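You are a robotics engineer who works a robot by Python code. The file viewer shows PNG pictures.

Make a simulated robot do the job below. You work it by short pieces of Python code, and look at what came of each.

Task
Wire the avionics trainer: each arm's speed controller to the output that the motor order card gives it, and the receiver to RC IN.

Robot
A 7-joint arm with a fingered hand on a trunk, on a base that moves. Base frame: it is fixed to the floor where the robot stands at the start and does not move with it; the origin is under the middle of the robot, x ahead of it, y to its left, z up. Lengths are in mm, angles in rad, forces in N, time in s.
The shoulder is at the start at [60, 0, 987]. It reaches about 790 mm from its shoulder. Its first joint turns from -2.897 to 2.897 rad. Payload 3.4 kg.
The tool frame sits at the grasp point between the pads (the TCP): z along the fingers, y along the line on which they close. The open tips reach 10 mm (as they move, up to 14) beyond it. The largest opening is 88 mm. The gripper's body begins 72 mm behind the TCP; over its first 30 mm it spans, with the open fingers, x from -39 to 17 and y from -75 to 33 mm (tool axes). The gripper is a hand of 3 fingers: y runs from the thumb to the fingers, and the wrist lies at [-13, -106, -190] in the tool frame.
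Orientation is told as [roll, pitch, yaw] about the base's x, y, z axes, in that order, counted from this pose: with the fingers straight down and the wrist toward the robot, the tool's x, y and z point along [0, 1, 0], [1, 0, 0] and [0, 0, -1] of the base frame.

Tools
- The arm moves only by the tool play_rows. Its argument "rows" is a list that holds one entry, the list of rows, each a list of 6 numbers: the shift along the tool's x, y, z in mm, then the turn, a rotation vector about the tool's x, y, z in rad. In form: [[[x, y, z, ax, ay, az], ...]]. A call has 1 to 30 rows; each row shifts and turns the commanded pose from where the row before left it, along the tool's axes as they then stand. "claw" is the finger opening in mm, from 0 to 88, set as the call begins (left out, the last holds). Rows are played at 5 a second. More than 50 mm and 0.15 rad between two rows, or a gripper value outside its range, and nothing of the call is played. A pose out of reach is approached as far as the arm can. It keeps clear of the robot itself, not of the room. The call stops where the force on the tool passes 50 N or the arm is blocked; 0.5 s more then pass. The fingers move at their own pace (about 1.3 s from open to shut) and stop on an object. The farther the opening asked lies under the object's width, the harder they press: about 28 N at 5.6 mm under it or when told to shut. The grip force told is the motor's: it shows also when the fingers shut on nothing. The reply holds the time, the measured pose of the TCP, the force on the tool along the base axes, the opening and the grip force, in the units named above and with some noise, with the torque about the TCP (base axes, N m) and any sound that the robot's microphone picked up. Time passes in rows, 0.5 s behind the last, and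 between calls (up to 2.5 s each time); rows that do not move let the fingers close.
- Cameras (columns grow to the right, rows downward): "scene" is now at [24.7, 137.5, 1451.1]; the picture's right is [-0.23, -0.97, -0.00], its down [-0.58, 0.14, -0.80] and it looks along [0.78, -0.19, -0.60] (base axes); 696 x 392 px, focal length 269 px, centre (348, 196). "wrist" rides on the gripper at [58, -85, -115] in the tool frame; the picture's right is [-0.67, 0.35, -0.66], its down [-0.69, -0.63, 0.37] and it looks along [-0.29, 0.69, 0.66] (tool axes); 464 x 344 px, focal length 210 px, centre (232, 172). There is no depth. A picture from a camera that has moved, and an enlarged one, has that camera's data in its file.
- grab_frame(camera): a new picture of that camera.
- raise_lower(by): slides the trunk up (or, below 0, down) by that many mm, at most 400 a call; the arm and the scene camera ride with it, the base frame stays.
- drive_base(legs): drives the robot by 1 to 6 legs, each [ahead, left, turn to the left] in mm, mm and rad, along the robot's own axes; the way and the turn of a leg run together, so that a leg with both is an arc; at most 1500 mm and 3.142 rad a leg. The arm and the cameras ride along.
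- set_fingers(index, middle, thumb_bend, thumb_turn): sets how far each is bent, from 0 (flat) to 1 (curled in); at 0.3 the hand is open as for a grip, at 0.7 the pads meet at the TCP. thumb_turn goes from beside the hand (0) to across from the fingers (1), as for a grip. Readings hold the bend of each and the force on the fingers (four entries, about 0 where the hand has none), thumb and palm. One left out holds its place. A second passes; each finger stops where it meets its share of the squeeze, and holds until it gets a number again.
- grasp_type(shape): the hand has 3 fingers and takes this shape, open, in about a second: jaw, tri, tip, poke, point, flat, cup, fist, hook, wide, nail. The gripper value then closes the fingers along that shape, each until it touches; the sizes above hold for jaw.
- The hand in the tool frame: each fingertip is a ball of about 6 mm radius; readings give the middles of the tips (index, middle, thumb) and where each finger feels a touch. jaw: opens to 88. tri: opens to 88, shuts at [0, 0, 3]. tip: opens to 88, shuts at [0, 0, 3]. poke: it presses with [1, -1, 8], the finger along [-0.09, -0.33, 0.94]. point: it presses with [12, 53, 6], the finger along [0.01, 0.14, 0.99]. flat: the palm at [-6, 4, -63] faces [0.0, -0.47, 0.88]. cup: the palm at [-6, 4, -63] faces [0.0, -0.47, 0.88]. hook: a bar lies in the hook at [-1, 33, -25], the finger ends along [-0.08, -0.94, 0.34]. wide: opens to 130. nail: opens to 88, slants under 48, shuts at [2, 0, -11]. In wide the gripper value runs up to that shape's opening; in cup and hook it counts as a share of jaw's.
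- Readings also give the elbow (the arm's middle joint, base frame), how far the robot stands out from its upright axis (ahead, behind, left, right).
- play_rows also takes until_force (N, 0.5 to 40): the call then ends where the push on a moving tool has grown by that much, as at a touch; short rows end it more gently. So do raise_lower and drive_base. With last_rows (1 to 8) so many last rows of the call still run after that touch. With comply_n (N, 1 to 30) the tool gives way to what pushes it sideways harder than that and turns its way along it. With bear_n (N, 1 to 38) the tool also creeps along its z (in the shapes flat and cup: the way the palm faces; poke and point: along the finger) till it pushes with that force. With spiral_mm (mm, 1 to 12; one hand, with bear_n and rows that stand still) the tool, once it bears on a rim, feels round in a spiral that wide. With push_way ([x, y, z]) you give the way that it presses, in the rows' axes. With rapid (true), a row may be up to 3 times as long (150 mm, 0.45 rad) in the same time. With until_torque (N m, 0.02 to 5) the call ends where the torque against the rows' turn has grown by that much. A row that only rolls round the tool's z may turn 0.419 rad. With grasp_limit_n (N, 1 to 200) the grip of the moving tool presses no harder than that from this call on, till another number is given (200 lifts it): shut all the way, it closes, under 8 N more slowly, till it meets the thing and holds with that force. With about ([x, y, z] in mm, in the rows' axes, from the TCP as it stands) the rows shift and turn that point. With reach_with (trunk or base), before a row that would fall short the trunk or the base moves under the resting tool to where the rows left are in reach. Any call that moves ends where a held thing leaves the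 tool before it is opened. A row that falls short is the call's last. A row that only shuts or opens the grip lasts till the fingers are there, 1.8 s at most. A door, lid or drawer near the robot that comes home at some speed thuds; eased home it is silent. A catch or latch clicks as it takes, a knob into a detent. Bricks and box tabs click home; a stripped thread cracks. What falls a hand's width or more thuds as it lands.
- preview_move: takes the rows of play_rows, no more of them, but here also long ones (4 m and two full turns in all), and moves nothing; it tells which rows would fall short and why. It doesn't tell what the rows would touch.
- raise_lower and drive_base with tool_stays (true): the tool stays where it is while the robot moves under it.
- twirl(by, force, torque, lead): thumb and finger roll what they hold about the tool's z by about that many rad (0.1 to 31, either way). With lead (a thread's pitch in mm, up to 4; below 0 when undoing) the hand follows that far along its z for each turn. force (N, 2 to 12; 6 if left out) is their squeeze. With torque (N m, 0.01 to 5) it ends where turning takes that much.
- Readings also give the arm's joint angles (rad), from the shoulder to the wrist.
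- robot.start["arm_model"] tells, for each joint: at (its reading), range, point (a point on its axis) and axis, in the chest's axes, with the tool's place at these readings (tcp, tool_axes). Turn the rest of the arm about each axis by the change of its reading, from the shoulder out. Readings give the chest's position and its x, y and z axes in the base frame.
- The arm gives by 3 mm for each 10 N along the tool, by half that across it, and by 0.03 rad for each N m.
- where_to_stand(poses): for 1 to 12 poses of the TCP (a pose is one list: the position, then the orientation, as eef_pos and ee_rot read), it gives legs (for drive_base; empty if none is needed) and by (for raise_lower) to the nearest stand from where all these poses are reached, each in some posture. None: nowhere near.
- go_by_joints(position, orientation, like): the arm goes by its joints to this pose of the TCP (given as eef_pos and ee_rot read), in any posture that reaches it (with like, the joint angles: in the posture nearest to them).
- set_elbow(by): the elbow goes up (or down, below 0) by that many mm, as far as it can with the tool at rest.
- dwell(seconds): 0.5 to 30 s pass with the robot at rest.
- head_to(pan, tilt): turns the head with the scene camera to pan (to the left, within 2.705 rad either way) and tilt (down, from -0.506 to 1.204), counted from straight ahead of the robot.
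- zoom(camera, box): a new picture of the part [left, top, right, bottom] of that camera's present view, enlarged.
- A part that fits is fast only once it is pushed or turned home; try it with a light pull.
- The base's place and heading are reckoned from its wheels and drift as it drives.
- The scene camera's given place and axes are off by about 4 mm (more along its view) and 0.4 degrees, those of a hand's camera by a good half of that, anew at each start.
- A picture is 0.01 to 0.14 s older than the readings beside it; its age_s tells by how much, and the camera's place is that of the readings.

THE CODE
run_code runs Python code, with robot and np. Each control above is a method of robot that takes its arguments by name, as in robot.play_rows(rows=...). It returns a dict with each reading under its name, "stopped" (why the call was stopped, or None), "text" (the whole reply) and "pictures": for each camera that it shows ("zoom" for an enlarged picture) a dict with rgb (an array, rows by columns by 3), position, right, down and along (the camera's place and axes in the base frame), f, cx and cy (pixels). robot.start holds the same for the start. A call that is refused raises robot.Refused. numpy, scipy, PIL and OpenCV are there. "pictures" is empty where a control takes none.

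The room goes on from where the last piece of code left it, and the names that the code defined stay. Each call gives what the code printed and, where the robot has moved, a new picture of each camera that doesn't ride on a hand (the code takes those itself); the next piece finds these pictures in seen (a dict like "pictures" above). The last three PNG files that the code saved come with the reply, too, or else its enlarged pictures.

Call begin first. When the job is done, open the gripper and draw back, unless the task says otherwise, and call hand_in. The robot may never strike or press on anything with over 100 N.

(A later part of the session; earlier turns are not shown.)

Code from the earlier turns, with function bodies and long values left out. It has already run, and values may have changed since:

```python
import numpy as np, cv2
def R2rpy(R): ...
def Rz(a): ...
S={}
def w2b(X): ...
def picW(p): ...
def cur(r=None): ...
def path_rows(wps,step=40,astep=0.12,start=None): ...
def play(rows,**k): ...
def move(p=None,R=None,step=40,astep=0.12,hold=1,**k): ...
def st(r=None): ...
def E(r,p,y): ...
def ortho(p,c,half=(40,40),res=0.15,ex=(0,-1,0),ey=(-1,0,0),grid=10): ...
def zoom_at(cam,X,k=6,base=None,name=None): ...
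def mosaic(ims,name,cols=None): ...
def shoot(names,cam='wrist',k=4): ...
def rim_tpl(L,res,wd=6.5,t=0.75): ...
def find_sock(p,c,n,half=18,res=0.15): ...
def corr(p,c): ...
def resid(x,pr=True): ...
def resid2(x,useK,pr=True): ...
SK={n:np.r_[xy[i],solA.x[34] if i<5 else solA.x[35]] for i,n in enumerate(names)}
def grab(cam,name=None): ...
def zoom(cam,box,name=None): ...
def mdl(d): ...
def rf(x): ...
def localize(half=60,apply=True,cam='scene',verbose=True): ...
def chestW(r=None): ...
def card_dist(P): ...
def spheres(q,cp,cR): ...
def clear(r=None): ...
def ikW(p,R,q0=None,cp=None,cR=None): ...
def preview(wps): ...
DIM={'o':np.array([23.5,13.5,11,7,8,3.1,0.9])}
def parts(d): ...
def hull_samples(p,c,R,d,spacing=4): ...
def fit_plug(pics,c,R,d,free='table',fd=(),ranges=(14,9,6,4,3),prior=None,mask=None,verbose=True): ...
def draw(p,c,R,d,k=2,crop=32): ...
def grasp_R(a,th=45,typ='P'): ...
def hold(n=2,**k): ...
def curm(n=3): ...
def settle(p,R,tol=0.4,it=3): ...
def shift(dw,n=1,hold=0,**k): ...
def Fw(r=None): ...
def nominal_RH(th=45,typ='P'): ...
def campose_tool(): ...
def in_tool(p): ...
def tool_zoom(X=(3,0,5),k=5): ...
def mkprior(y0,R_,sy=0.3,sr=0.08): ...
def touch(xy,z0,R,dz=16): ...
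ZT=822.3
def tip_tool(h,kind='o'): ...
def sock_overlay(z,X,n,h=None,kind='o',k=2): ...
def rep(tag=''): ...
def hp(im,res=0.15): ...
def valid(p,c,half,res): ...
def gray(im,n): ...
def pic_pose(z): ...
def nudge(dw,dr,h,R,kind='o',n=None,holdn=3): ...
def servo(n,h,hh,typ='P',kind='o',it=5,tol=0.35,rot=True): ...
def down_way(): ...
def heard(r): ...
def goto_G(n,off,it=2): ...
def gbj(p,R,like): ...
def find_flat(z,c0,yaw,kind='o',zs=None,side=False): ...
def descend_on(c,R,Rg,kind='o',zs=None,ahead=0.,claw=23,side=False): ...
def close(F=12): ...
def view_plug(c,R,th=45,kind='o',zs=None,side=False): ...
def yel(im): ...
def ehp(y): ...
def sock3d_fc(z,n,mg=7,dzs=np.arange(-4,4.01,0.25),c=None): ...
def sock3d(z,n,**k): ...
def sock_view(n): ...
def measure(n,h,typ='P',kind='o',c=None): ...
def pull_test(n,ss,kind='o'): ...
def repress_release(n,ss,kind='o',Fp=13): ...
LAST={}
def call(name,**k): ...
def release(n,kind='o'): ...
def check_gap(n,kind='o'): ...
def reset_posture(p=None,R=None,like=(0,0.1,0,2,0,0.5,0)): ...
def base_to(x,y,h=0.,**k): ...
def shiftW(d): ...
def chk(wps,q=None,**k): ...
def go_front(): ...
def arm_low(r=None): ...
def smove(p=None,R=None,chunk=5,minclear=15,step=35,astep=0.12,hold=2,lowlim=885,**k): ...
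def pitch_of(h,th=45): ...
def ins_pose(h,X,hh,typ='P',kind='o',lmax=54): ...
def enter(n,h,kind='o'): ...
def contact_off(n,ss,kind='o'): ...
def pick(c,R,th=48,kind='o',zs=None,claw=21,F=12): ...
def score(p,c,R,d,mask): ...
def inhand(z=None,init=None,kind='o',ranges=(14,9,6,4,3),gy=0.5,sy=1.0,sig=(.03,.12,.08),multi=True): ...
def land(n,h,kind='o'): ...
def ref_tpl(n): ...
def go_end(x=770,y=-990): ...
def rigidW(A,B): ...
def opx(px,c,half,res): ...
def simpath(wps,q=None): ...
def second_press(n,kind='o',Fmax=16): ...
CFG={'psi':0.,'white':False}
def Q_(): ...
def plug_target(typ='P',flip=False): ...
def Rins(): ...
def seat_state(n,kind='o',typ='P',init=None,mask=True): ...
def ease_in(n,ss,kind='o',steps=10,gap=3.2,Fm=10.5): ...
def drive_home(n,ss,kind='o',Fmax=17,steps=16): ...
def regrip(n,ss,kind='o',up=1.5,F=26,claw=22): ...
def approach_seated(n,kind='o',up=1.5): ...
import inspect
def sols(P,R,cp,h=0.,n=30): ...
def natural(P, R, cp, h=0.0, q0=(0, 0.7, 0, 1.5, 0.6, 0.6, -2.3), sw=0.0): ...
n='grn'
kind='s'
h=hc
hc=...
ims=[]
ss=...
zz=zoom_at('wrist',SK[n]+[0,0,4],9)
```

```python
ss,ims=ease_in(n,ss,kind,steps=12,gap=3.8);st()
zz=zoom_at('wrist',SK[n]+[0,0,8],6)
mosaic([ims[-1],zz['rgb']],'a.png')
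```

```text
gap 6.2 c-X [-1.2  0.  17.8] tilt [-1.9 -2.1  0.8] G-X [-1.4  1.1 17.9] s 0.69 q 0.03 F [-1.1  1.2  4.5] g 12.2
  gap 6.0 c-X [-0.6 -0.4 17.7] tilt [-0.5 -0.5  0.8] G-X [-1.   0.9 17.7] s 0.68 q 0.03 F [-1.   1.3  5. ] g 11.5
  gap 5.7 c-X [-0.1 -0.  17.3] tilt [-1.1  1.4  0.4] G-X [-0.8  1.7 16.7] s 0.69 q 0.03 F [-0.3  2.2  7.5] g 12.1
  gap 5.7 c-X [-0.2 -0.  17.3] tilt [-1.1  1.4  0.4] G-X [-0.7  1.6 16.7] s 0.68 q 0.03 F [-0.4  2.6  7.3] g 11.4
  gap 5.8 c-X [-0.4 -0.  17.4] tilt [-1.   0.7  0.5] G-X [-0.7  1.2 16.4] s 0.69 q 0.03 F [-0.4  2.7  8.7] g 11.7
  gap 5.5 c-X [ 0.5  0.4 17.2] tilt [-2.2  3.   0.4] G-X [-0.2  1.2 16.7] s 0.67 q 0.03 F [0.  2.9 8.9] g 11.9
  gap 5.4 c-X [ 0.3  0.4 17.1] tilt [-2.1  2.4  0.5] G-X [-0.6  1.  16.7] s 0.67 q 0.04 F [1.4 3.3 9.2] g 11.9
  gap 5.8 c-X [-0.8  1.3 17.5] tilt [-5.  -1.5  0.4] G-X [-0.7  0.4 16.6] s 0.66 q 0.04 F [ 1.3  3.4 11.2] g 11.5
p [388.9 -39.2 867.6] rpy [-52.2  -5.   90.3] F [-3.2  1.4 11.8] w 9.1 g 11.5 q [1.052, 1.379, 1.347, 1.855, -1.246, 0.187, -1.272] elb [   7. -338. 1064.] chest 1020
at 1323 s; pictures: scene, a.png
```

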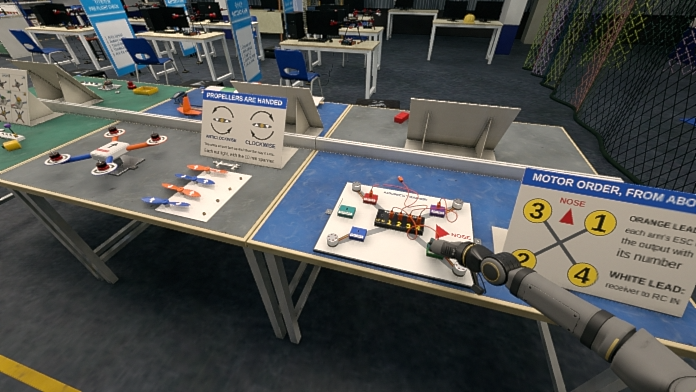

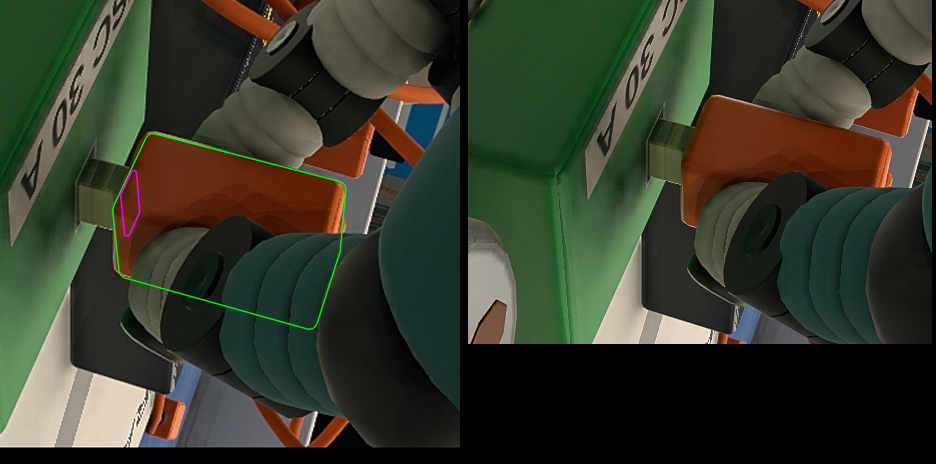

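```python
for i in range(7):
    F=ss['F']
    shift([np.clip(0.3*F[0],-.8,.8),np.clip(0.15*F[1],-.5,.5),0.4 if F[2]>10.5 else (-0.5 if F[2]<8.5 else 0)],hold=3);ss=seat_state(n,kind,init=ss['h'])
    if ss['gap']<3.8:break
zz=zoom_at('wrist',SK[n]+[0,0,4],9)
mosaic([ss['im'],ortho(ss['z'],ss['X'],(9,9),0.04,grid=2),zz['rgb']],'a.png')
```

```text
gap 3.7 c-X [-0.6  0.3 15.4] tilt [-2.2 -1.2  1.1] G-X [-1.4  0.8 15.6] s 0.62 q 0.04 F [0.3 1.1 8.5] g 12.3
at 1323 s; pictures: scene, a.png
```

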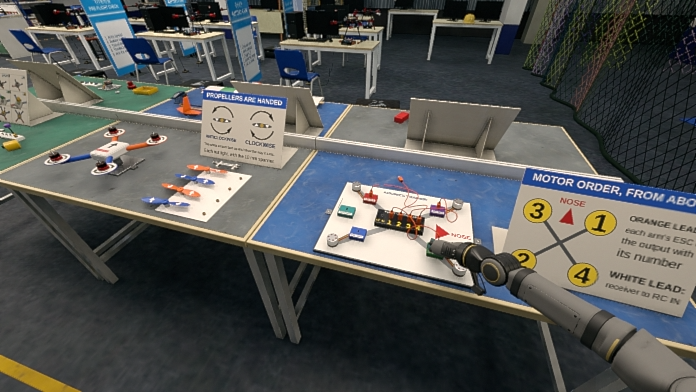

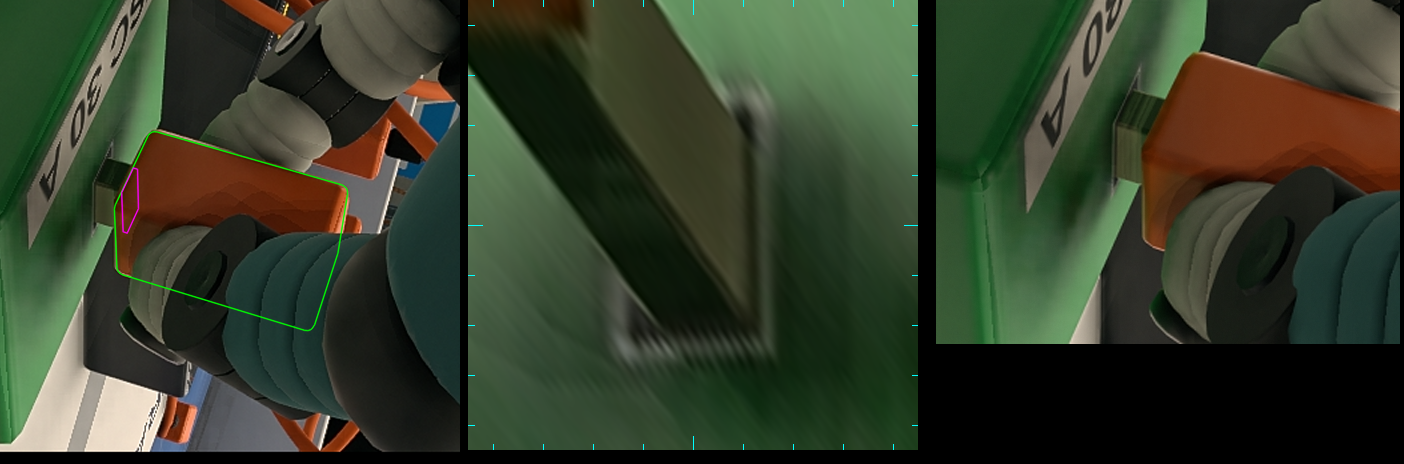

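```python
ss,im0=regrip(n,ss,kind);st()
ss,ims=drive_home(n,ss,kind);st()
mosaic([im0,ims[0],ims[-1]],'a.png')
```

```text
regrip dG [-1.1  1.4  0.9]
  regrip dG [ 0.3 -0.6 -0. ]
  gap 3.5 c-X [-1.2 -0.8 15.2] tilt [ 1.7 -3.5  1.5] G-X [ 0.2  0.4 16.9] s 0.64 q 0.04 F [ 0.2  0.2 -0.1] g 0.0
  gap 4.2 c-X [-0.  -0.1 15.9] tilt [ 0.2  1.1 -0.2] G-X [-0.2 -0.2 16.8] s 0.65 q 0.04 F [0.3 0.1 0.1] g 25.4
p [389.3 -38.5 867.2] rpy [-44.9  -0.2  91.3] F [-1.1  0.4 -0.1] w 6.0 g 25.4 q [0.99, 1.349, 1.396, 1.772, -1.161, 0.4, -1.293] elb [  21. -325. 1070.] chest 1019
  gap 4.5 c-X [ 0.1  0.5 16.1] tilt [-1.7  1.6  0.2] G-X [ 0.1  0.4 16.3] s 0.67 q 0.04 F [0.6 0.2 2.3] g 26.6
  gap 4.5 c-X [ 0.1  0.4 16.1] tilt [-1.4  1.6  0.3] G-X [-0.1  0.2 16.3] s 0.67 q 0.06 F [1.4 0.6 3.1] g 26.3
  gap 4.3 c-X [ 0.7  0.1 15.9] tilt [-1.1  3.1  0.7] G-X [ 0.5  0.2 15.6] s 0.71 q 0.04 F [0.2 0.9 6.8] g 25.2
  gap 4.0 c-X [ 0.1  0.2 15.7] tilt [-1.1  1.5  0.8] G-X [ 0.2 -0.2 15.1] s 0.68 q 0.03 F [0.9 0.7 9.4] g 26.6
   >> ['heard: snap'] t 1335.6
  gap 1.0 c-X [ 0.1  0.4 12.7] tilt [-1.3  1.9  0.4] G-X [ 0.   0.4 12.7] s 0.6 q 0.04 F [0.8 0.3 7.5] g 25.9
  gap 0.7 c-X [ 0.1  0.1 12.4] tilt [-0.7  1.9  0.3] G-X [-0.4  0.4 12.4] s 0.98 q 0.03 F [0.4 1.2 9.1] g 26.2
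  gap 0.5 c-X [-0.   0.5 12.2] tilt [-2.3  1.3  0.5] G-X [-0.3  0.6 11.7] s 0.98 q 0.04 F [ 0.   2.  12.6] g 26.2
  gap 0.5 c-X [-0.3  0.6 12.1] tilt [-2.8  0.3  0.7] G-X [-0.4  0.4 11.6] s 0.98 q 0.05 F [-1.6  2.4 13.6] g 26.3
  gap 0.2 c-X [-0.4  0.3 11.9] tilt [-1.7 -0.2  0.7] G-X [-1.   0.8 11.3] s 0.98 q 0.04 F [-0.4  1.  17.2] g 25.5
p [389.6 -38.2 862.2] rpy [-45.4  -0.2  91.4] F [-0.7  0.3 17.8] w 6.0 g 25.5 q [0.988, 1.358, 1.381, 1.772, -1.168, 0.379, -1.3] elb [  20. -328. 1067.] chest 1019
at 1339 s; pictures: scene, a.png
```

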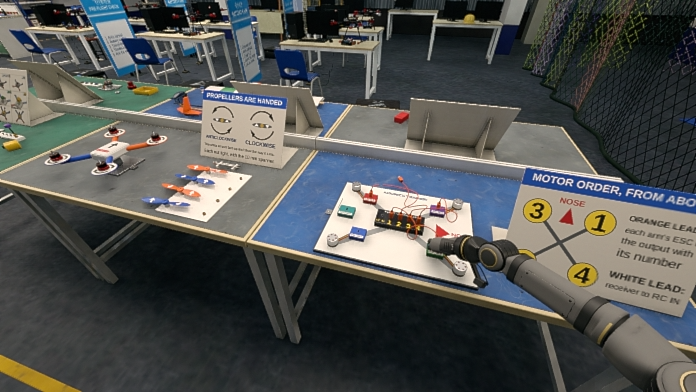

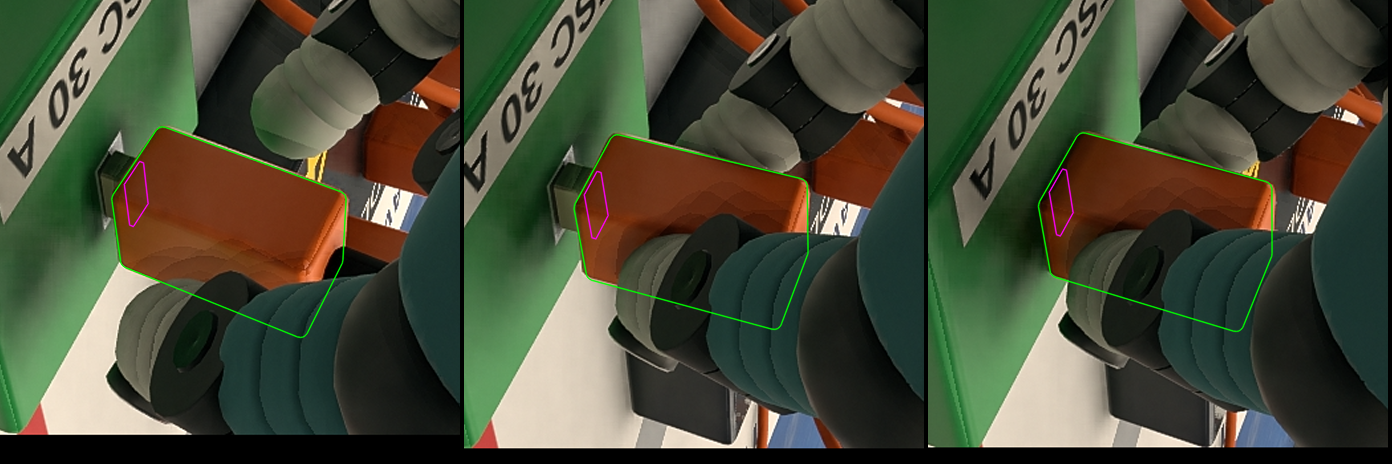

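```python
z,im=release(n,kind);st();wr=grab('wrist')
mosaic([im,z['rgb'],wr['rgb']],'a.png')
```

```text
released gap -0.1 0.98 0.02
p [379.3 -38.  881.2] rpy [-44.8   0.   91.3] F [-0.1 -0.2  0.1] w 22.9 g 0.0 q [1.023, 1.302, 1.412, 1.824, -1.145, 0.396, -1.264] elb [  12. -332. 1085.] chest 1020
at 1347 s; pictures: scene, a.png
```

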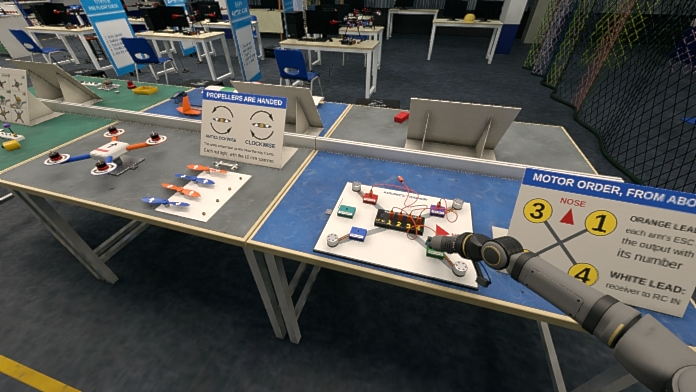

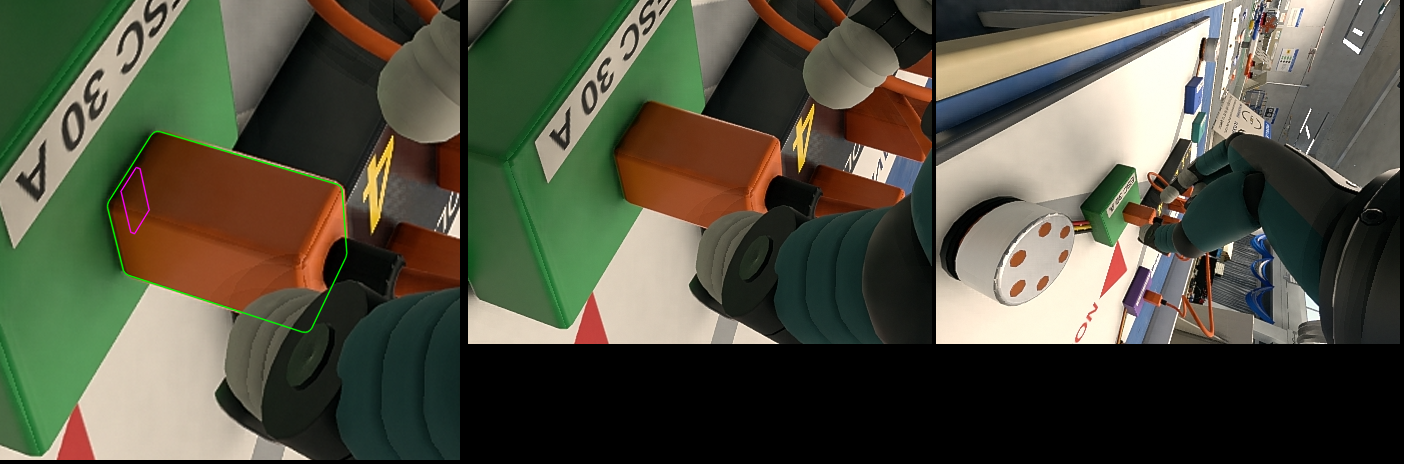

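```python
CFG['psi']=0.
p,Rt=cur();shift(-Rt[:,2]*45,n=4,hold=2);wr=grab('wrist');st()
p,Rt=cur();smove(p+[0,0,110],Rt);st()
smove([340,-90,1120],E(-10,-10,30));st()
sc=grab('scene');z1=zoom_at('scene',[500,60,860],3.2,sc)
mosaic([cv2.resize(z1['rgb'],None,fx=2,fy=2,interpolation=cv2.INTER_CUBIC)],'a.png');mosaic([wr['rgb']],'b.png')
```

```text
p [346.3 -38.9 913.1] rpy [-44.8   0.   91.3] F [-0.6  0.4  0.3] w 22.9 g 0.1 q [1.136, 1.199, 1.491, 1.967, -1.114, 0.396, -1.192] elb [ -16. -340. 1112.] chest 1020
p [ 349.5  -39.6 1022.5] rpy [-44.9  -0.1  91.5] F [-0.1  0.6  0. ] w 22.9 g 0.0 q [1.15, 1.14, 1.756, 1.834, -0.96, 0.665, -1.204] elb [ -22. -331. 1135.] chest 1019
p [ 337.4  -88.8 1121. ] rpy [-9.9 -9.9 30.1] F [ 0.1 -0.  -0.1] w 22.9 g 0.1 q [1.286, 0.55, 1.717, 1.6, -0.628, 0.789, -0.115] elb [ -79. -251. 1246.] chest 1019
at 1352 s; pictures: scene, a.png, b.png
```

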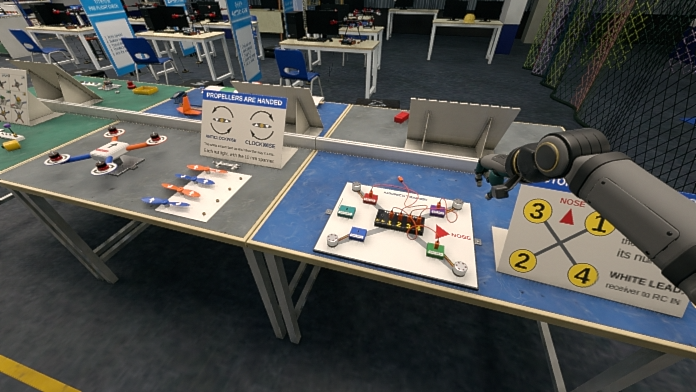

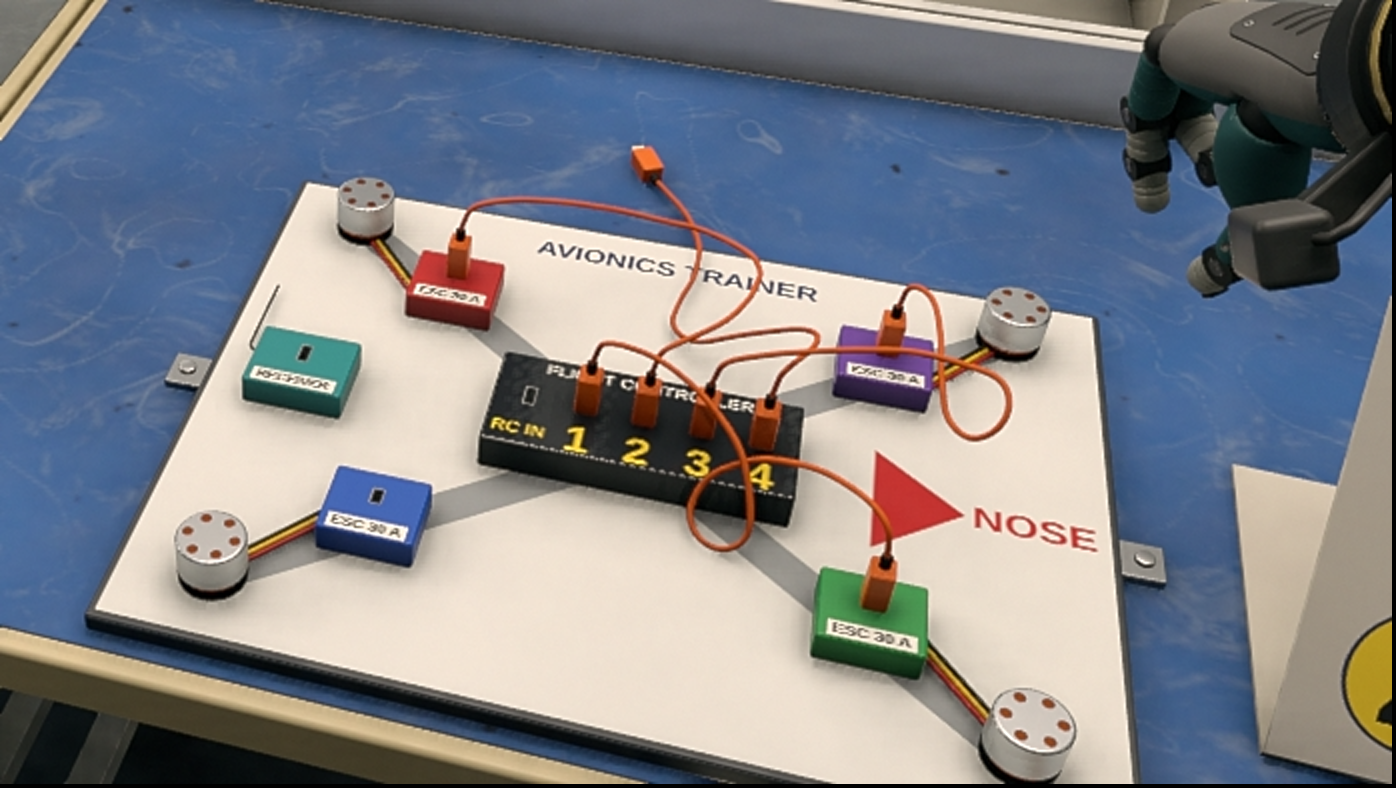

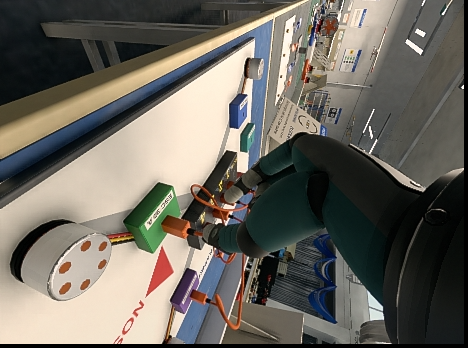

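```python
cp=chestW()[0]
smove([260,-170,1190],E(0,-20,0));st()
reset_posture([cp[0]+440,cp[1]-60,1190],E(0,-20,0))
call('raise_lower',by=float(1060-S['r']['chest position'][2]))
base_to(-200,-1220,np.pi/2);base_to(770,-1200,np.pi/2)
call('head_to',pan=0.0,tilt=0.85);call('raise_lower',by=-50.);st()
sc=grab('scene');z1=zoom_at('scene',[690,-500,822],2.5,sc)
mosaic([ortho(sc,[640,-480,ZT],(320,320),0.8,grid=50),z1['rgb']],'a.png')
```

```text
p [ 256.4 -170.3 1189.6] rpy [  0.1 -20.1  -0.1] F [-0.5  0.1 -0.4] w 22.9 g 0.1 q [2.122, 0.618, 2.395, 1.861, -0.757, 0.799, 0.408] elb [-194. -254. 1247.] chest 1020
p [ 231.1 -191.8 1191.1] rpy [ -0.1 -20.3   0.1] F [-0.1 -0.4 -0.2] w 22.9 g 0.0 q [0.068, -0.445, -0.169, 1.916, 0.23, 0.698, -0.361] elb [-231. -135. 1270.] chest 1020
base [ -185. -1220.  1057.] 1.573
base [  765. -1195.  1058.] 1.586
p [ 817.8 -754.2 1180.8] rpy [ -0.2 -20.3  91.1] F [-0.   0.7  0.4] w 22.9 g 0.0 q [0.047, -0.445, -0.182, 1.908, 0.213, 0.705, -0.347] elb [  771. -1220.  1255.] chest 1007
at 1376 s; pictures: scene, a.png
```

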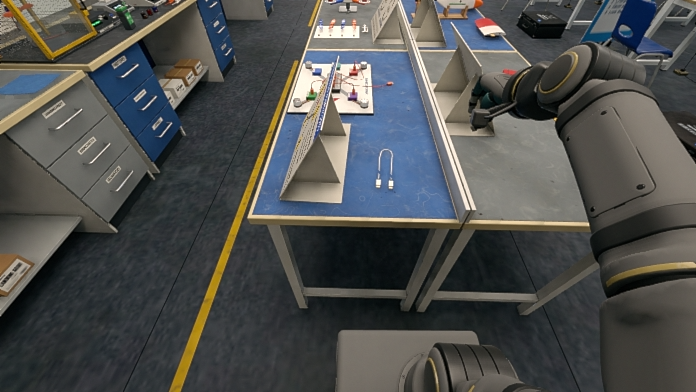

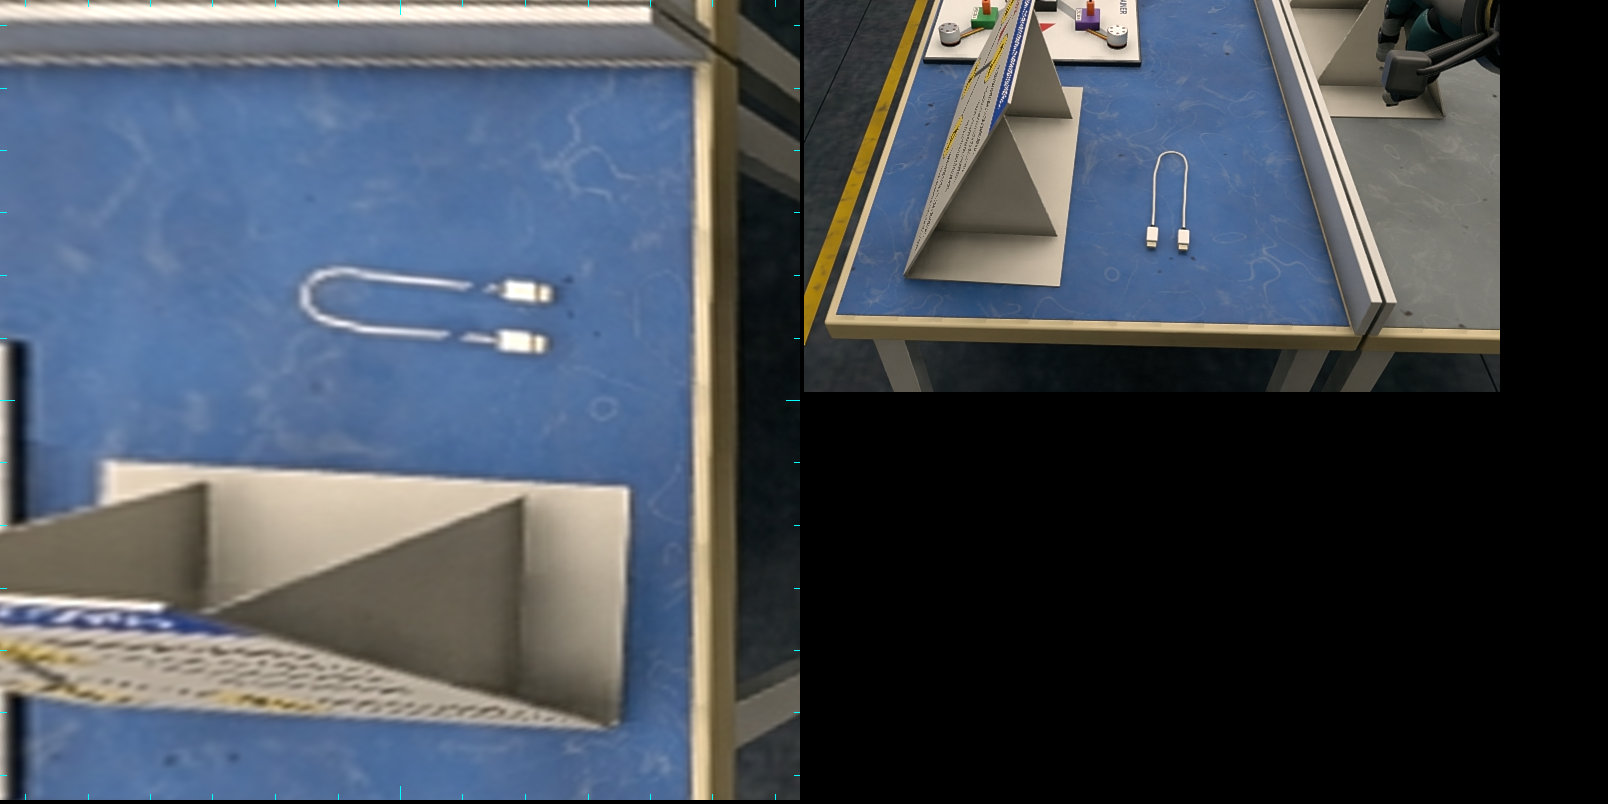

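```python
shiftW([-12,31]);print(chestW()[0])
base_to(760,-975,np.pi/2);call('head_to',pan=0.1,tilt=1.0);st()
sc=grab('scene');zA=zoom_at('scene',[694,-548,828],9,sc);zB=zoom_at('scene',[690,-500,822],2.5,sc)
mosaic([ortho(zB,[700,-500,ZT],(230,200),0.7,grid=50),ortho(zA,[694,-548,ZT+8],(40,40),0.12,grid=10)],'a.png');mosaic([zA['rgb'],zB['rgb']],'b.png')
```

```text
[  753.646 -1165.389  1007.1  ]
base [ 759. -971. 1008.] 1.59
p [ 808.9 -528.3 1179.4] rpy [ -0.1 -20.3  91.4] F [ 0.8 -0.4  0.3] w 22.9 g 0.0 q [0.047, -0.447, -0.182, 1.911, 0.213, 0.703, -0.347] elb [ 766. -992. 1255.] chest 1008
at 1379 s; pictures: scene, a.png, b.png
```

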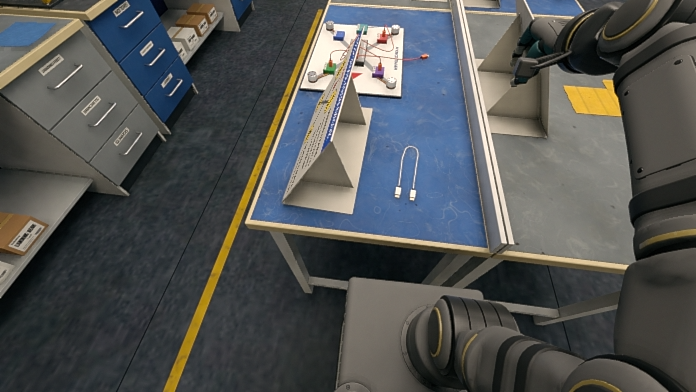

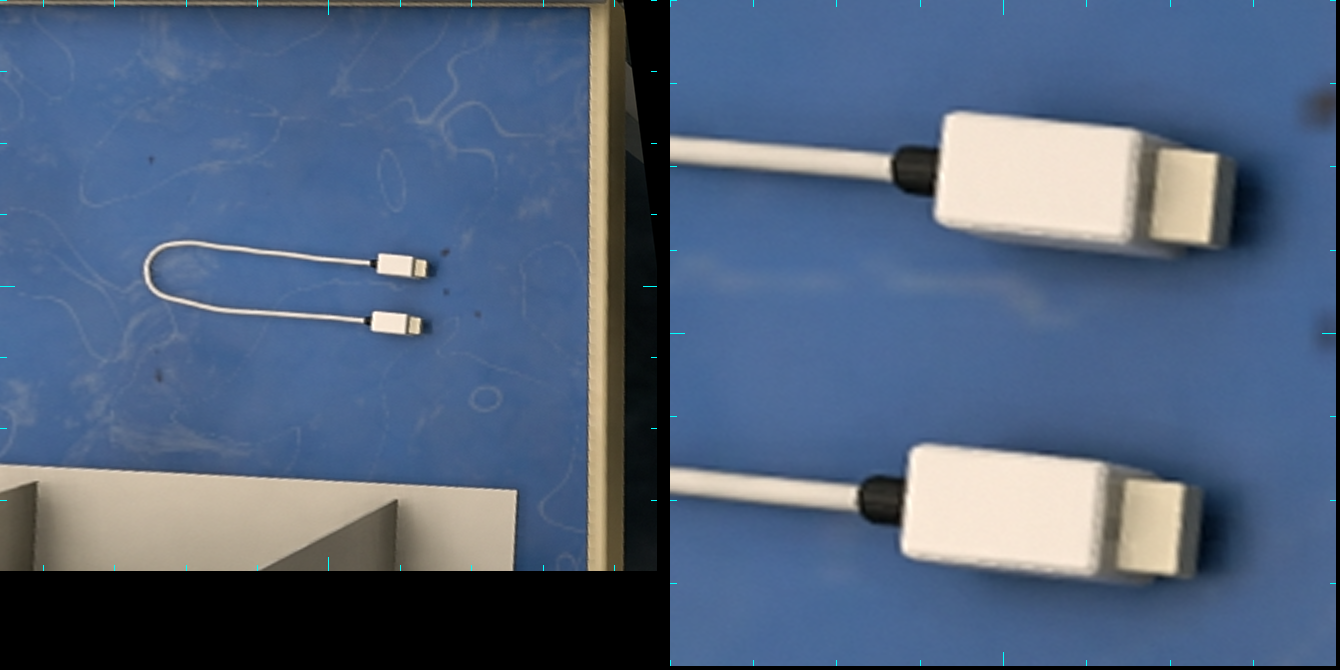

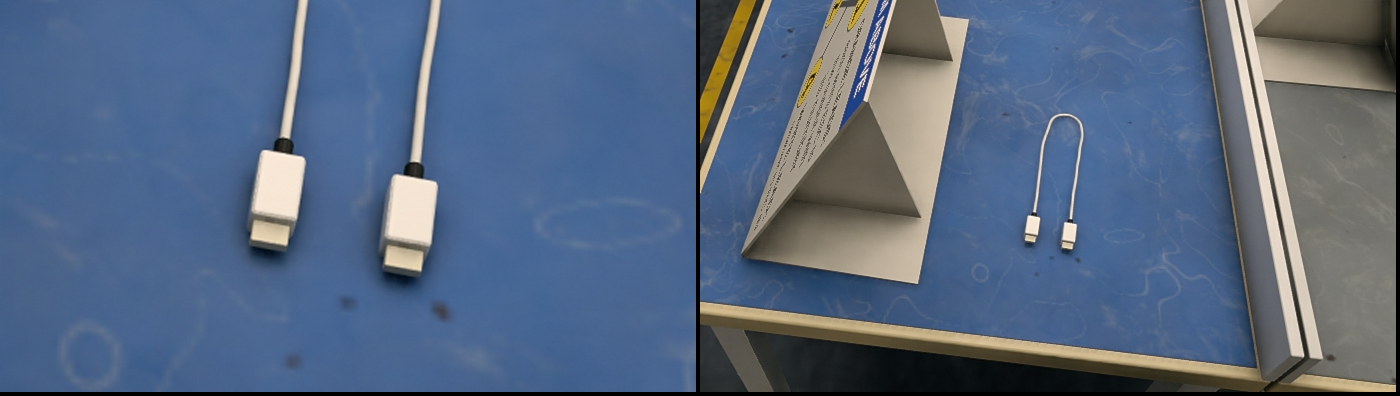

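```python
src_=inspect.getsource(fit_plug).replace('d[4]<9.5','max(d[4],d[5])<9.5');src2_=inspect.getsource(score).replace('d[4]<9.5','max(d[4],d[5])<9.5')
exec(src_,globals());exec(src2_,globals())
DIM['w']=np.array([23.3,13.4,11.5,6.9,10.7,3.5,0.9]);DIM['ws']=np.array([23.3,11.5,13.4,6.9,3.5,10.7,0.9])
ims=[];PW=[]
for xy in([713,-546],[673,-542]):
    c,R=find_flat(zA,xy,np.radians(-94),'w');c2,R2,d2,q=fit_plug([zA],c,R,DIM['w'],'table',fd=(0,1,3,4),ranges=(4,3,3));print(d2.round(2));ims.append(draw(zA,c,R,DIM['w']));PW.append((c,R))
mosaic(ims,'a.png')
for c,R in PW:
    Rg=grasp_R(R[:,0],48);print(np.degrees(R2rpy(Rg)).round())
    for cp in [(760,-971,1008),(760,-971,1100),(860,-971,1050)]:
        o=sols(c,Rg,cp,np.pi/2);o=[x for x in o if x[4][2]>1100];o.sort(key=lambda x:-x[0]);print(cp)
        for x in [y for y in o if y[1][5]<0][:1]+[y for y in o if y[1][5]>0][:2]: print('   ',round(x[0],2),x[1].round(2),round(x[2]),round(x[3]),x[4].round())
```

```text
fit n 83 med 0.15 inl 0.82
plug [ 713.8 -545.2  828. ] yaw -97.6
fit n 89 med 0.06 inl 0.98
[21.57 12.63 11.5   3.73 11.57  3.5   0.9 ]
fit n 83 med 0.07 inl 0.87
plug [ 673.6 -541.1  828. ] yaw -96.2
fit n 64 med 0.05 inl 0.97
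[12.85 13.35 11.5   3.7  12.77  3.5   0.9 ]
[ 48.   0. 172.]
(760, -971, 1008)
    0.27 [ 0.11  1.03 -0.07  1.21 -2.45 -1.74  1.63] 116 896 [ 789. -671. 1112.]
    0.39 [ 0.44  1.09  0.47  1.21  0.3   1.62 -1.29] 116 896 [ 850. -682. 1101.]
    0.38 [ 0.42  1.08  0.43  1.21  0.33  1.62 -1.31] 116 896 [ 846. -681. 1103.]
(760, -971, 1100)
    0.32 [ 0.04  1.3  -0.2   1.05 -2.34 -1.69  1.52] 116 896 [ 778. -651. 1137.]
    0.48 [ 0.49  1.4   0.61  1.05  0.07  1.53 -1.28] 116 896 [ 865. -671. 1118.]
    0.47 [ 0.45  1.37  0.54  1.05  0.14  1.54 -1.31] 116 896 [ 858. -668. 1122.]
(860, -971, 1050)
    0.45 [-0.04  1.12 -0.    1.2  -2.37 -1.56  1.72] 116 896 [ 849. -661. 1133.]
    0.59 [ 0.3   1.22  0.57  1.2   0.28  1.42 -1.18] 116 896 [ 918. -662. 1114.]
    0.56 [ 0.19  1.16  0.38  1.2   0.45  1.45 -1.27] 116 896 [ 895. -661. 1124.]
[ 48.   0. 174.]
(760, -971, 1008)
    0.32 [ 0.14  1.04  0.12  1.19 -2.55 -1.66  1.74] 75 896 [ 790. -670. 1110.]
    0.41 [ 0.32  1.09  0.42  1.19  0.37  1.59 -1.27] 75 896 [ 825. -673. 1101.]
    0.41 [ 0.3   1.08  0.38  1.2   0.4   1.6  -1.29] 76 896 [ 820. -673. 1103.]
(760, -971, 1100)
    0.36 [-0.01  1.31 -0.14  1.04 -2.35 -1.65  1.59] 75 896 [ 763. -650. 1136.]
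    0.51 [ 0.41  1.41  0.65  1.03  0.07  1.5  -1.23] 75 896 [ 846. -663. 1114.]
    0.51 [ 0.39  1.4   0.6   1.04  0.11  1.5  -1.25] 75 896 [ 842. -661. 1117.]
(860, -971, 1050)
    0.46 [-0.08  1.16  0.09  1.12 -2.4  -1.53  1.81] 75 896 [ 838. -659. 1122.]
    0.57 [ 0.12  1.21  0.43  1.12  0.44  1.44 -1.2 ] 75 896 [ 876. -656. 1112.]
    0.57 [ 0.11  1.21  0.42  1.12  0.45  1.44 -1.2 ] 75 896 [ 875. -656. 1113.]
at 1379 s; pictures: a.png
```

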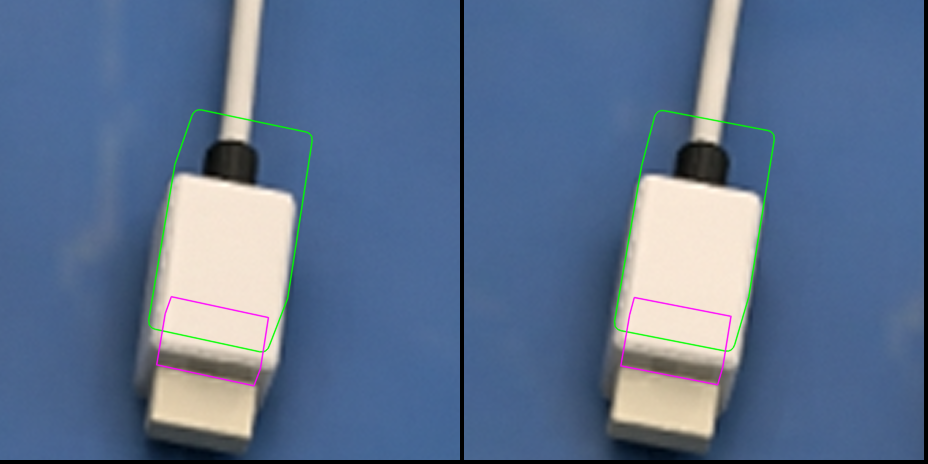

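```python
ims=[];PW=[]
for xy in([713.3,-554.5],[673.2,-550.5]):
    c,R,d,q=fit_plug([zA],xy+[828.05],Rz(np.radians(-94)),DIM['w'],ranges=(9,6,4,3));print(c.round(1),np.degrees(np.arctan2(R[1,0],R[0,0])).round(1))
    c2,R2,d2,q=fit_plug([zA],c,R,DIM['w'],'table',fd=(0,1,3,4),ranges=(4,3,3));print(d2.round(2));ims.append(draw(zA,c2,R2,d2));PW.append((c,R))
mosaic(ims,'a.png')
```

```text
fit n 101 med 0.13 inl 0.74
[ 713.  -554.5  828. ] -94.4
fit n 120 med 0.05 inl 0.96
[23.73 12.64 11.5   7.07 11.52  3.5   0.9 ]
fit n 144 med 0.07 inl 0.98
[ 672.6 -550.4  828. ] -96.0
fit n 144 med 0.07 inl 1.0
[23.71 13.46 11.5   7.02 10.78  3.5   0.9 ]
at 1379 s; pictures: a.png
```

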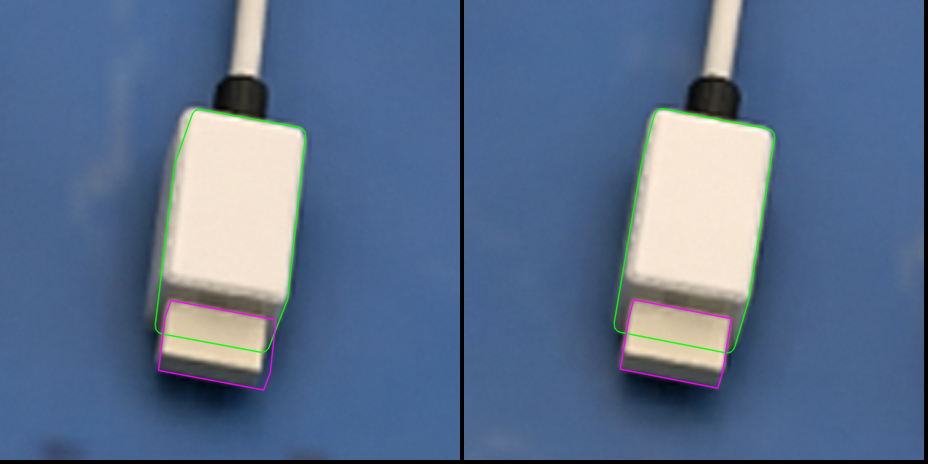

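```python
src_=src_.replace('if k==0 and max(d[4],d[5])<9.5:',"if (k==0 and max(d[4],d[5])<9.5) or CFG['white']:");src2_=src2_.replace('if k==0 and max(d[4],d[5])<9.5 else',"if (k==0 and max(d[4],d[5])<9.5) or CFG['white'] else")
exec(src_,globals());exec(src2_,globals());CFG['white']=True
c,R=PW[1];c,R=find_flat(zA,c,np.radians(-96),'w')
Rg=grasp_R(R[:,0],48)
wps=[([740,-510,1100],E(10,-10,125)),([700,-500,1000],E(35,0,160)),(c-Rg[:,2]*65+[0,0,40],Rg)]
simpath(wps);chk(wps)
for P,Rr in wps: smove(P,Rr);st();print(clear(),arm_low())
zz=zoom_at('wrist',c,4);c,R=find_flat(zz,c,np.arctan2(R[1,0],R[0,0]),'w')
mosaic([draw(zz,c,R,DIM['w']),grab('wrist')['rgb']],'a.png')
```

```text
fit n 115 med 0.15 inl 0.7
plug [ 672.3 -550.8  828. ] yaw -94.3
   True [-0.3  -0.08 -0.59  1.77  0.76  1.11 -1.08]
   True [-0.12  0.69 -0.5   1.19  1.01  1.86 -1.33]
   False [ 0.07  1.08 -0.04  0.84  0.74  1.96 -1.26]
   ik True [-0.38 -0.09 -0.66  1.77  0.75  1.1  -1.07] 181.0
   ik True [-0.2   0.73 -0.64  1.19  1.09  1.91 -1.36] 127.0
   ik False [ 0.06  1.08 -0.06  0.84  0.76  1.96 -1.26] 86.0
p [ 737.7 -510.2 1102.1] rpy [  9.7 -10.1 125.2] F [-0.3 -0.9  0.2] w 22.9 g 0.0 q [-0.29, -0.087, -0.572, 1.766, 0.759, 1.107, -1.075] elb [ 771. -896. 1269.] chest 1008
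(180, 22) 1011.3345591330079
p [ 700.8 -500.8 1000. ] rpy [ 35.1  -0.2 159.6] F [ 1.3 -0.5 -0.1] w 22.9 g 0.0 q [-0.093, 0.679, -0.461, 1.197, 0.986, 1.85, -1.321] elb [ 754. -721. 1190.] chest 1008
(128, 22) 988.8230624283823
p [ 675.3 -501.1  908.6] rpy [ 48.3   0.1 175.9] F [-0.1 -0.5  0. ] w 22.9 g 0.1 q [-0.031, 1.107, -0.262, 0.817, 0.906, 2.021, -1.306] elb [ 755. -660. 1099.] chest 1008
(85, 20) 961.2354796520927
fit n 117 med 0.13 inl 0.73
plug [ 672.4 -547.7  828. ] yaw -95.3
at 1386 s; pictures: scene, a.png
```

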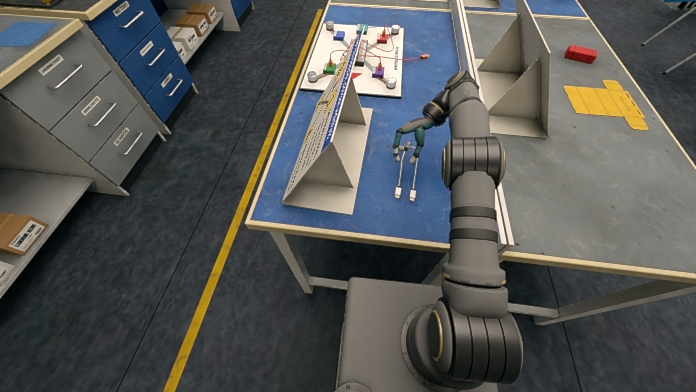

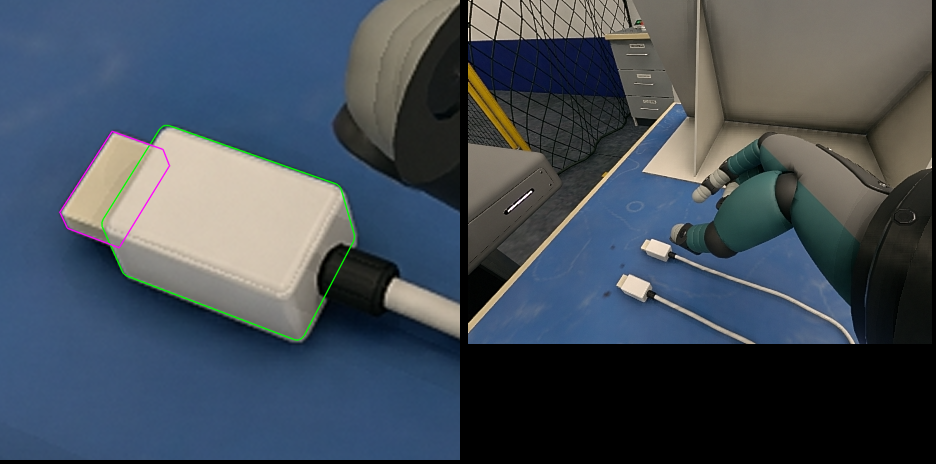

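```python
kind='w'
h,ims=pick(c,R,48,'w',claw=21)
print(pitch_of(h));mosaic(ims,'a.png')
```

```text
p [ 676.4 -499.9  912.3] rpy [ 47.8  -0.2 174.7] F [-1.2  0.7  0.1] w 20.3 g 0.1 q [-0.024, 1.087, -0.262, 0.838, 0.915, 2.009, -1.307] elb [ 755. -664. 1099.] chest 1008
fit n 110 med 0.12 inl 0.95
plug [ 672.6 -546.6  828. ] yaw -96.1
STOPPED play_rows stopped in row 19: the force on the tool changed by as much as was ask
down F [0.2 0.4 0.6] [0.4, 0.1, 0.0, 0.0, 0.9, 0.1] z 829.8 aim 830.3
grasp in plug [ 1.1 -0.7 -1.4] plug [ 674.6 -546.9  830.2] q 0.04 yaw err -0.6
closed 9.2 [4.6, 0.0, 0.1, 0.0, 5.5, 0.0]
p [ 671.1 -544.8  855.2] rpy [ 47.7   0.3 174.1] F [ 0.9 -0.5 -0.4] w 9.2 g 5.0 q [-0.072, 0.969, -0.255, 1.26, 0.838, 1.782, -1.513] elb [ 746. -678. 1130.] chest 1008
inhand c [ 0.1 -1.9  1.6] grasp in plug [ 0.4 -2.5 -0.8] rot [-0.8  1.4  3.2] score [(0.146, -1.9), (0.146, -1.9), (0.146, -1.9), (0.146, -1.9)] g 5.0
1.4071125392545705
at 1399 s; pictures: scene, a.png
```

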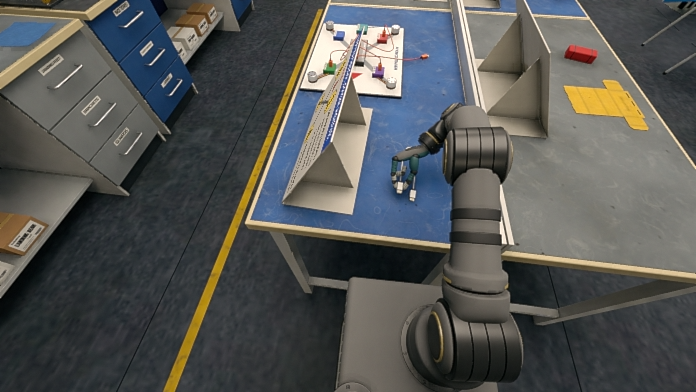

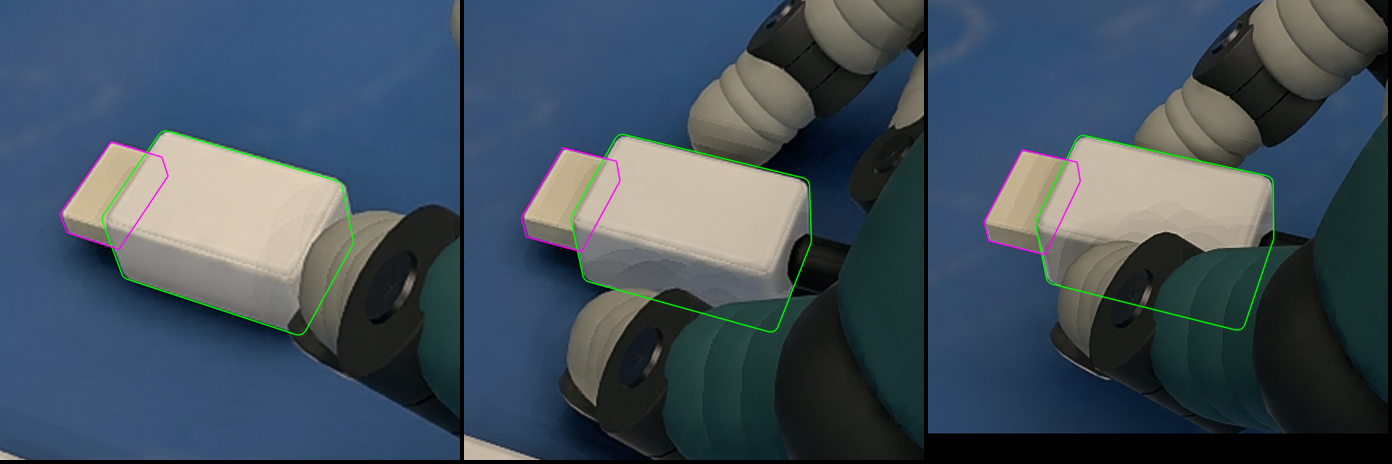

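```python
r=hold(6,claw=0,grasp_limit_n=12);st();print(r['fingertips'],r['finger forces'])
for wps in ([([690,-540,960],E(55,0,165)),([700,-520,1080],E(75,0,140)),([710,-490,1200],E(105,0,115)),([720,-470,1300],E(130,0,95))],
            [([690,-540,960],E(55,0,165)),([700,-520,1080],E(75,0,130)),([710,-470,1200],E(105,0,90)),([720,-420,1300],E(130,0,70))]):
    simpath(wps);print()
```

```text
p [ 671.2 -544.8  855. ] rpy [ 47.7   0.3 174.1] F [0.2 0.2 0.3] w 9.2 g 5.6 q [-0.072, 0.969, -0.255, 1.258, 0.838, 1.784, -1.513] elb [ 744. -673. 1128.] chest 1008
[[1.3, 9.9, 3.9], [-7.1, -2.4, -48.2], [0.9, -12.8, 2.1]] [4.9, 0.0, 0.0, 0.1, 4.8, 0.1]
   True [ 0.05  0.81 -0.2   1.23  0.89  1.96 -1.23]
   True [ 0.34  0.64  0.02  1.3   1.16  1.95 -0.66]
   True [ 0.46  0.4   0.07  1.6   1.68  1.78 -0.23]
   True [ 0.46  0.11  0.14  1.87  2.21  1.47 -0.09]

   True [ 0.05  0.81 -0.2   1.23  0.89  1.96 -1.23]
   True [ 0.21  0.52 -0.2   1.49  1.29  1.88 -0.7 ]
   True [ 0.24  0.14 -0.17  1.94  1.91  1.45 -0.4 ]
   True [ 0.13  0.06 -0.06  1.94  2.57  1.13 -0.49]
at 1400 s; pictures: scene
```

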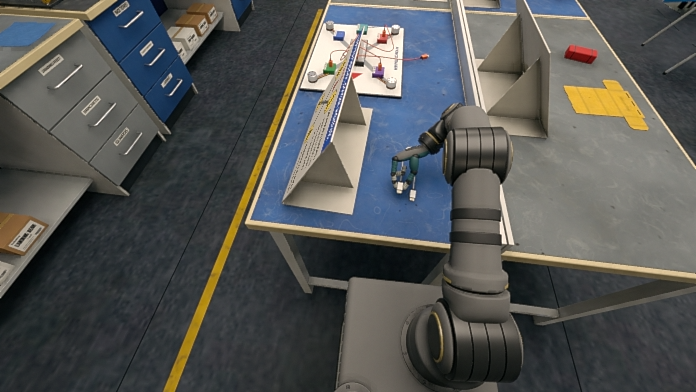

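```python
def gyf():
    f=np.array(S['r']['fingertips']);return (f[0,1]+f[2,1])/2
for P,Rr in [([685,-560,960],E(55,0,160)),([700,-530,1080],E(75,0,130)),([710,-490,1200],E(105,0,105)),([715,-480,1300],E(130,0,92))]:
    smove(P,Rr,hold=0,step=25,astep=0.1);st()
hold(5)
CFG['white']=False
h=inhand(None,h[:2],kind='w',gy=gyf(),sy=.4);print(pitch_of(h))
call('head_to',pan=0.1,tilt=0.75)
mosaic([draw(in_tool(h[2]),h[0],h[1],DIM['w']),grab('wrist')['rgb']],'a.png')
```

```text
p [ 687.7 -561.7  959.5] rpy [ 55.1  -0.1 159.8] F [-0.3  0.  -0.6] w 9.3 g 5.4 q [0.007, 0.691, -0.278, 1.442, 0.929, 1.883, -1.274] elb [ 763. -718. 1187.] chest 1008
p [ 698.7 -531.3 1080.4] rpy [ 74.9   0.2 130. ] F [ 0.3 -0.6  0. ] w 9.3 g 5.4 q [0.192, 0.487, -0.229, 1.55, 1.279, 1.878, -0.724] elb [ 791. -760. 1224.] chest 1008
p [ 712.1 -488.5 1198.8] rpy [105.    0.2 105.2] F [-0.5  0.3 -0.1] w 9.3 g 5.1 q [0.272, 0.286, -0.173, 1.761, 1.791, 1.705, -0.293] elb [ 788. -810. 1249.] chest 1008
p [ 715.9 -480.2 1301.2] rpy [130.1  -0.3  91.9] F [ 0.  -0.9  0.1] w 9.0 g 5.5 q [0.225, 0.045, -0.087, 1.958, 2.255, 1.45, -0.134] elb [ 771. -866. 1269.] chest 1008
inhand c [-0.  -1.5  2.3] grasp in plug [ 0.1 -0.  -0.2] rot [ 2.6 -2.3  3.6] score [(0.133, -1.5), (0.133, -1.5), (0.133, -1.5), (0.133, -1.5)] g 5.0
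-2.2562552807910725
at 1414 s; pictures: scene, a.png
```

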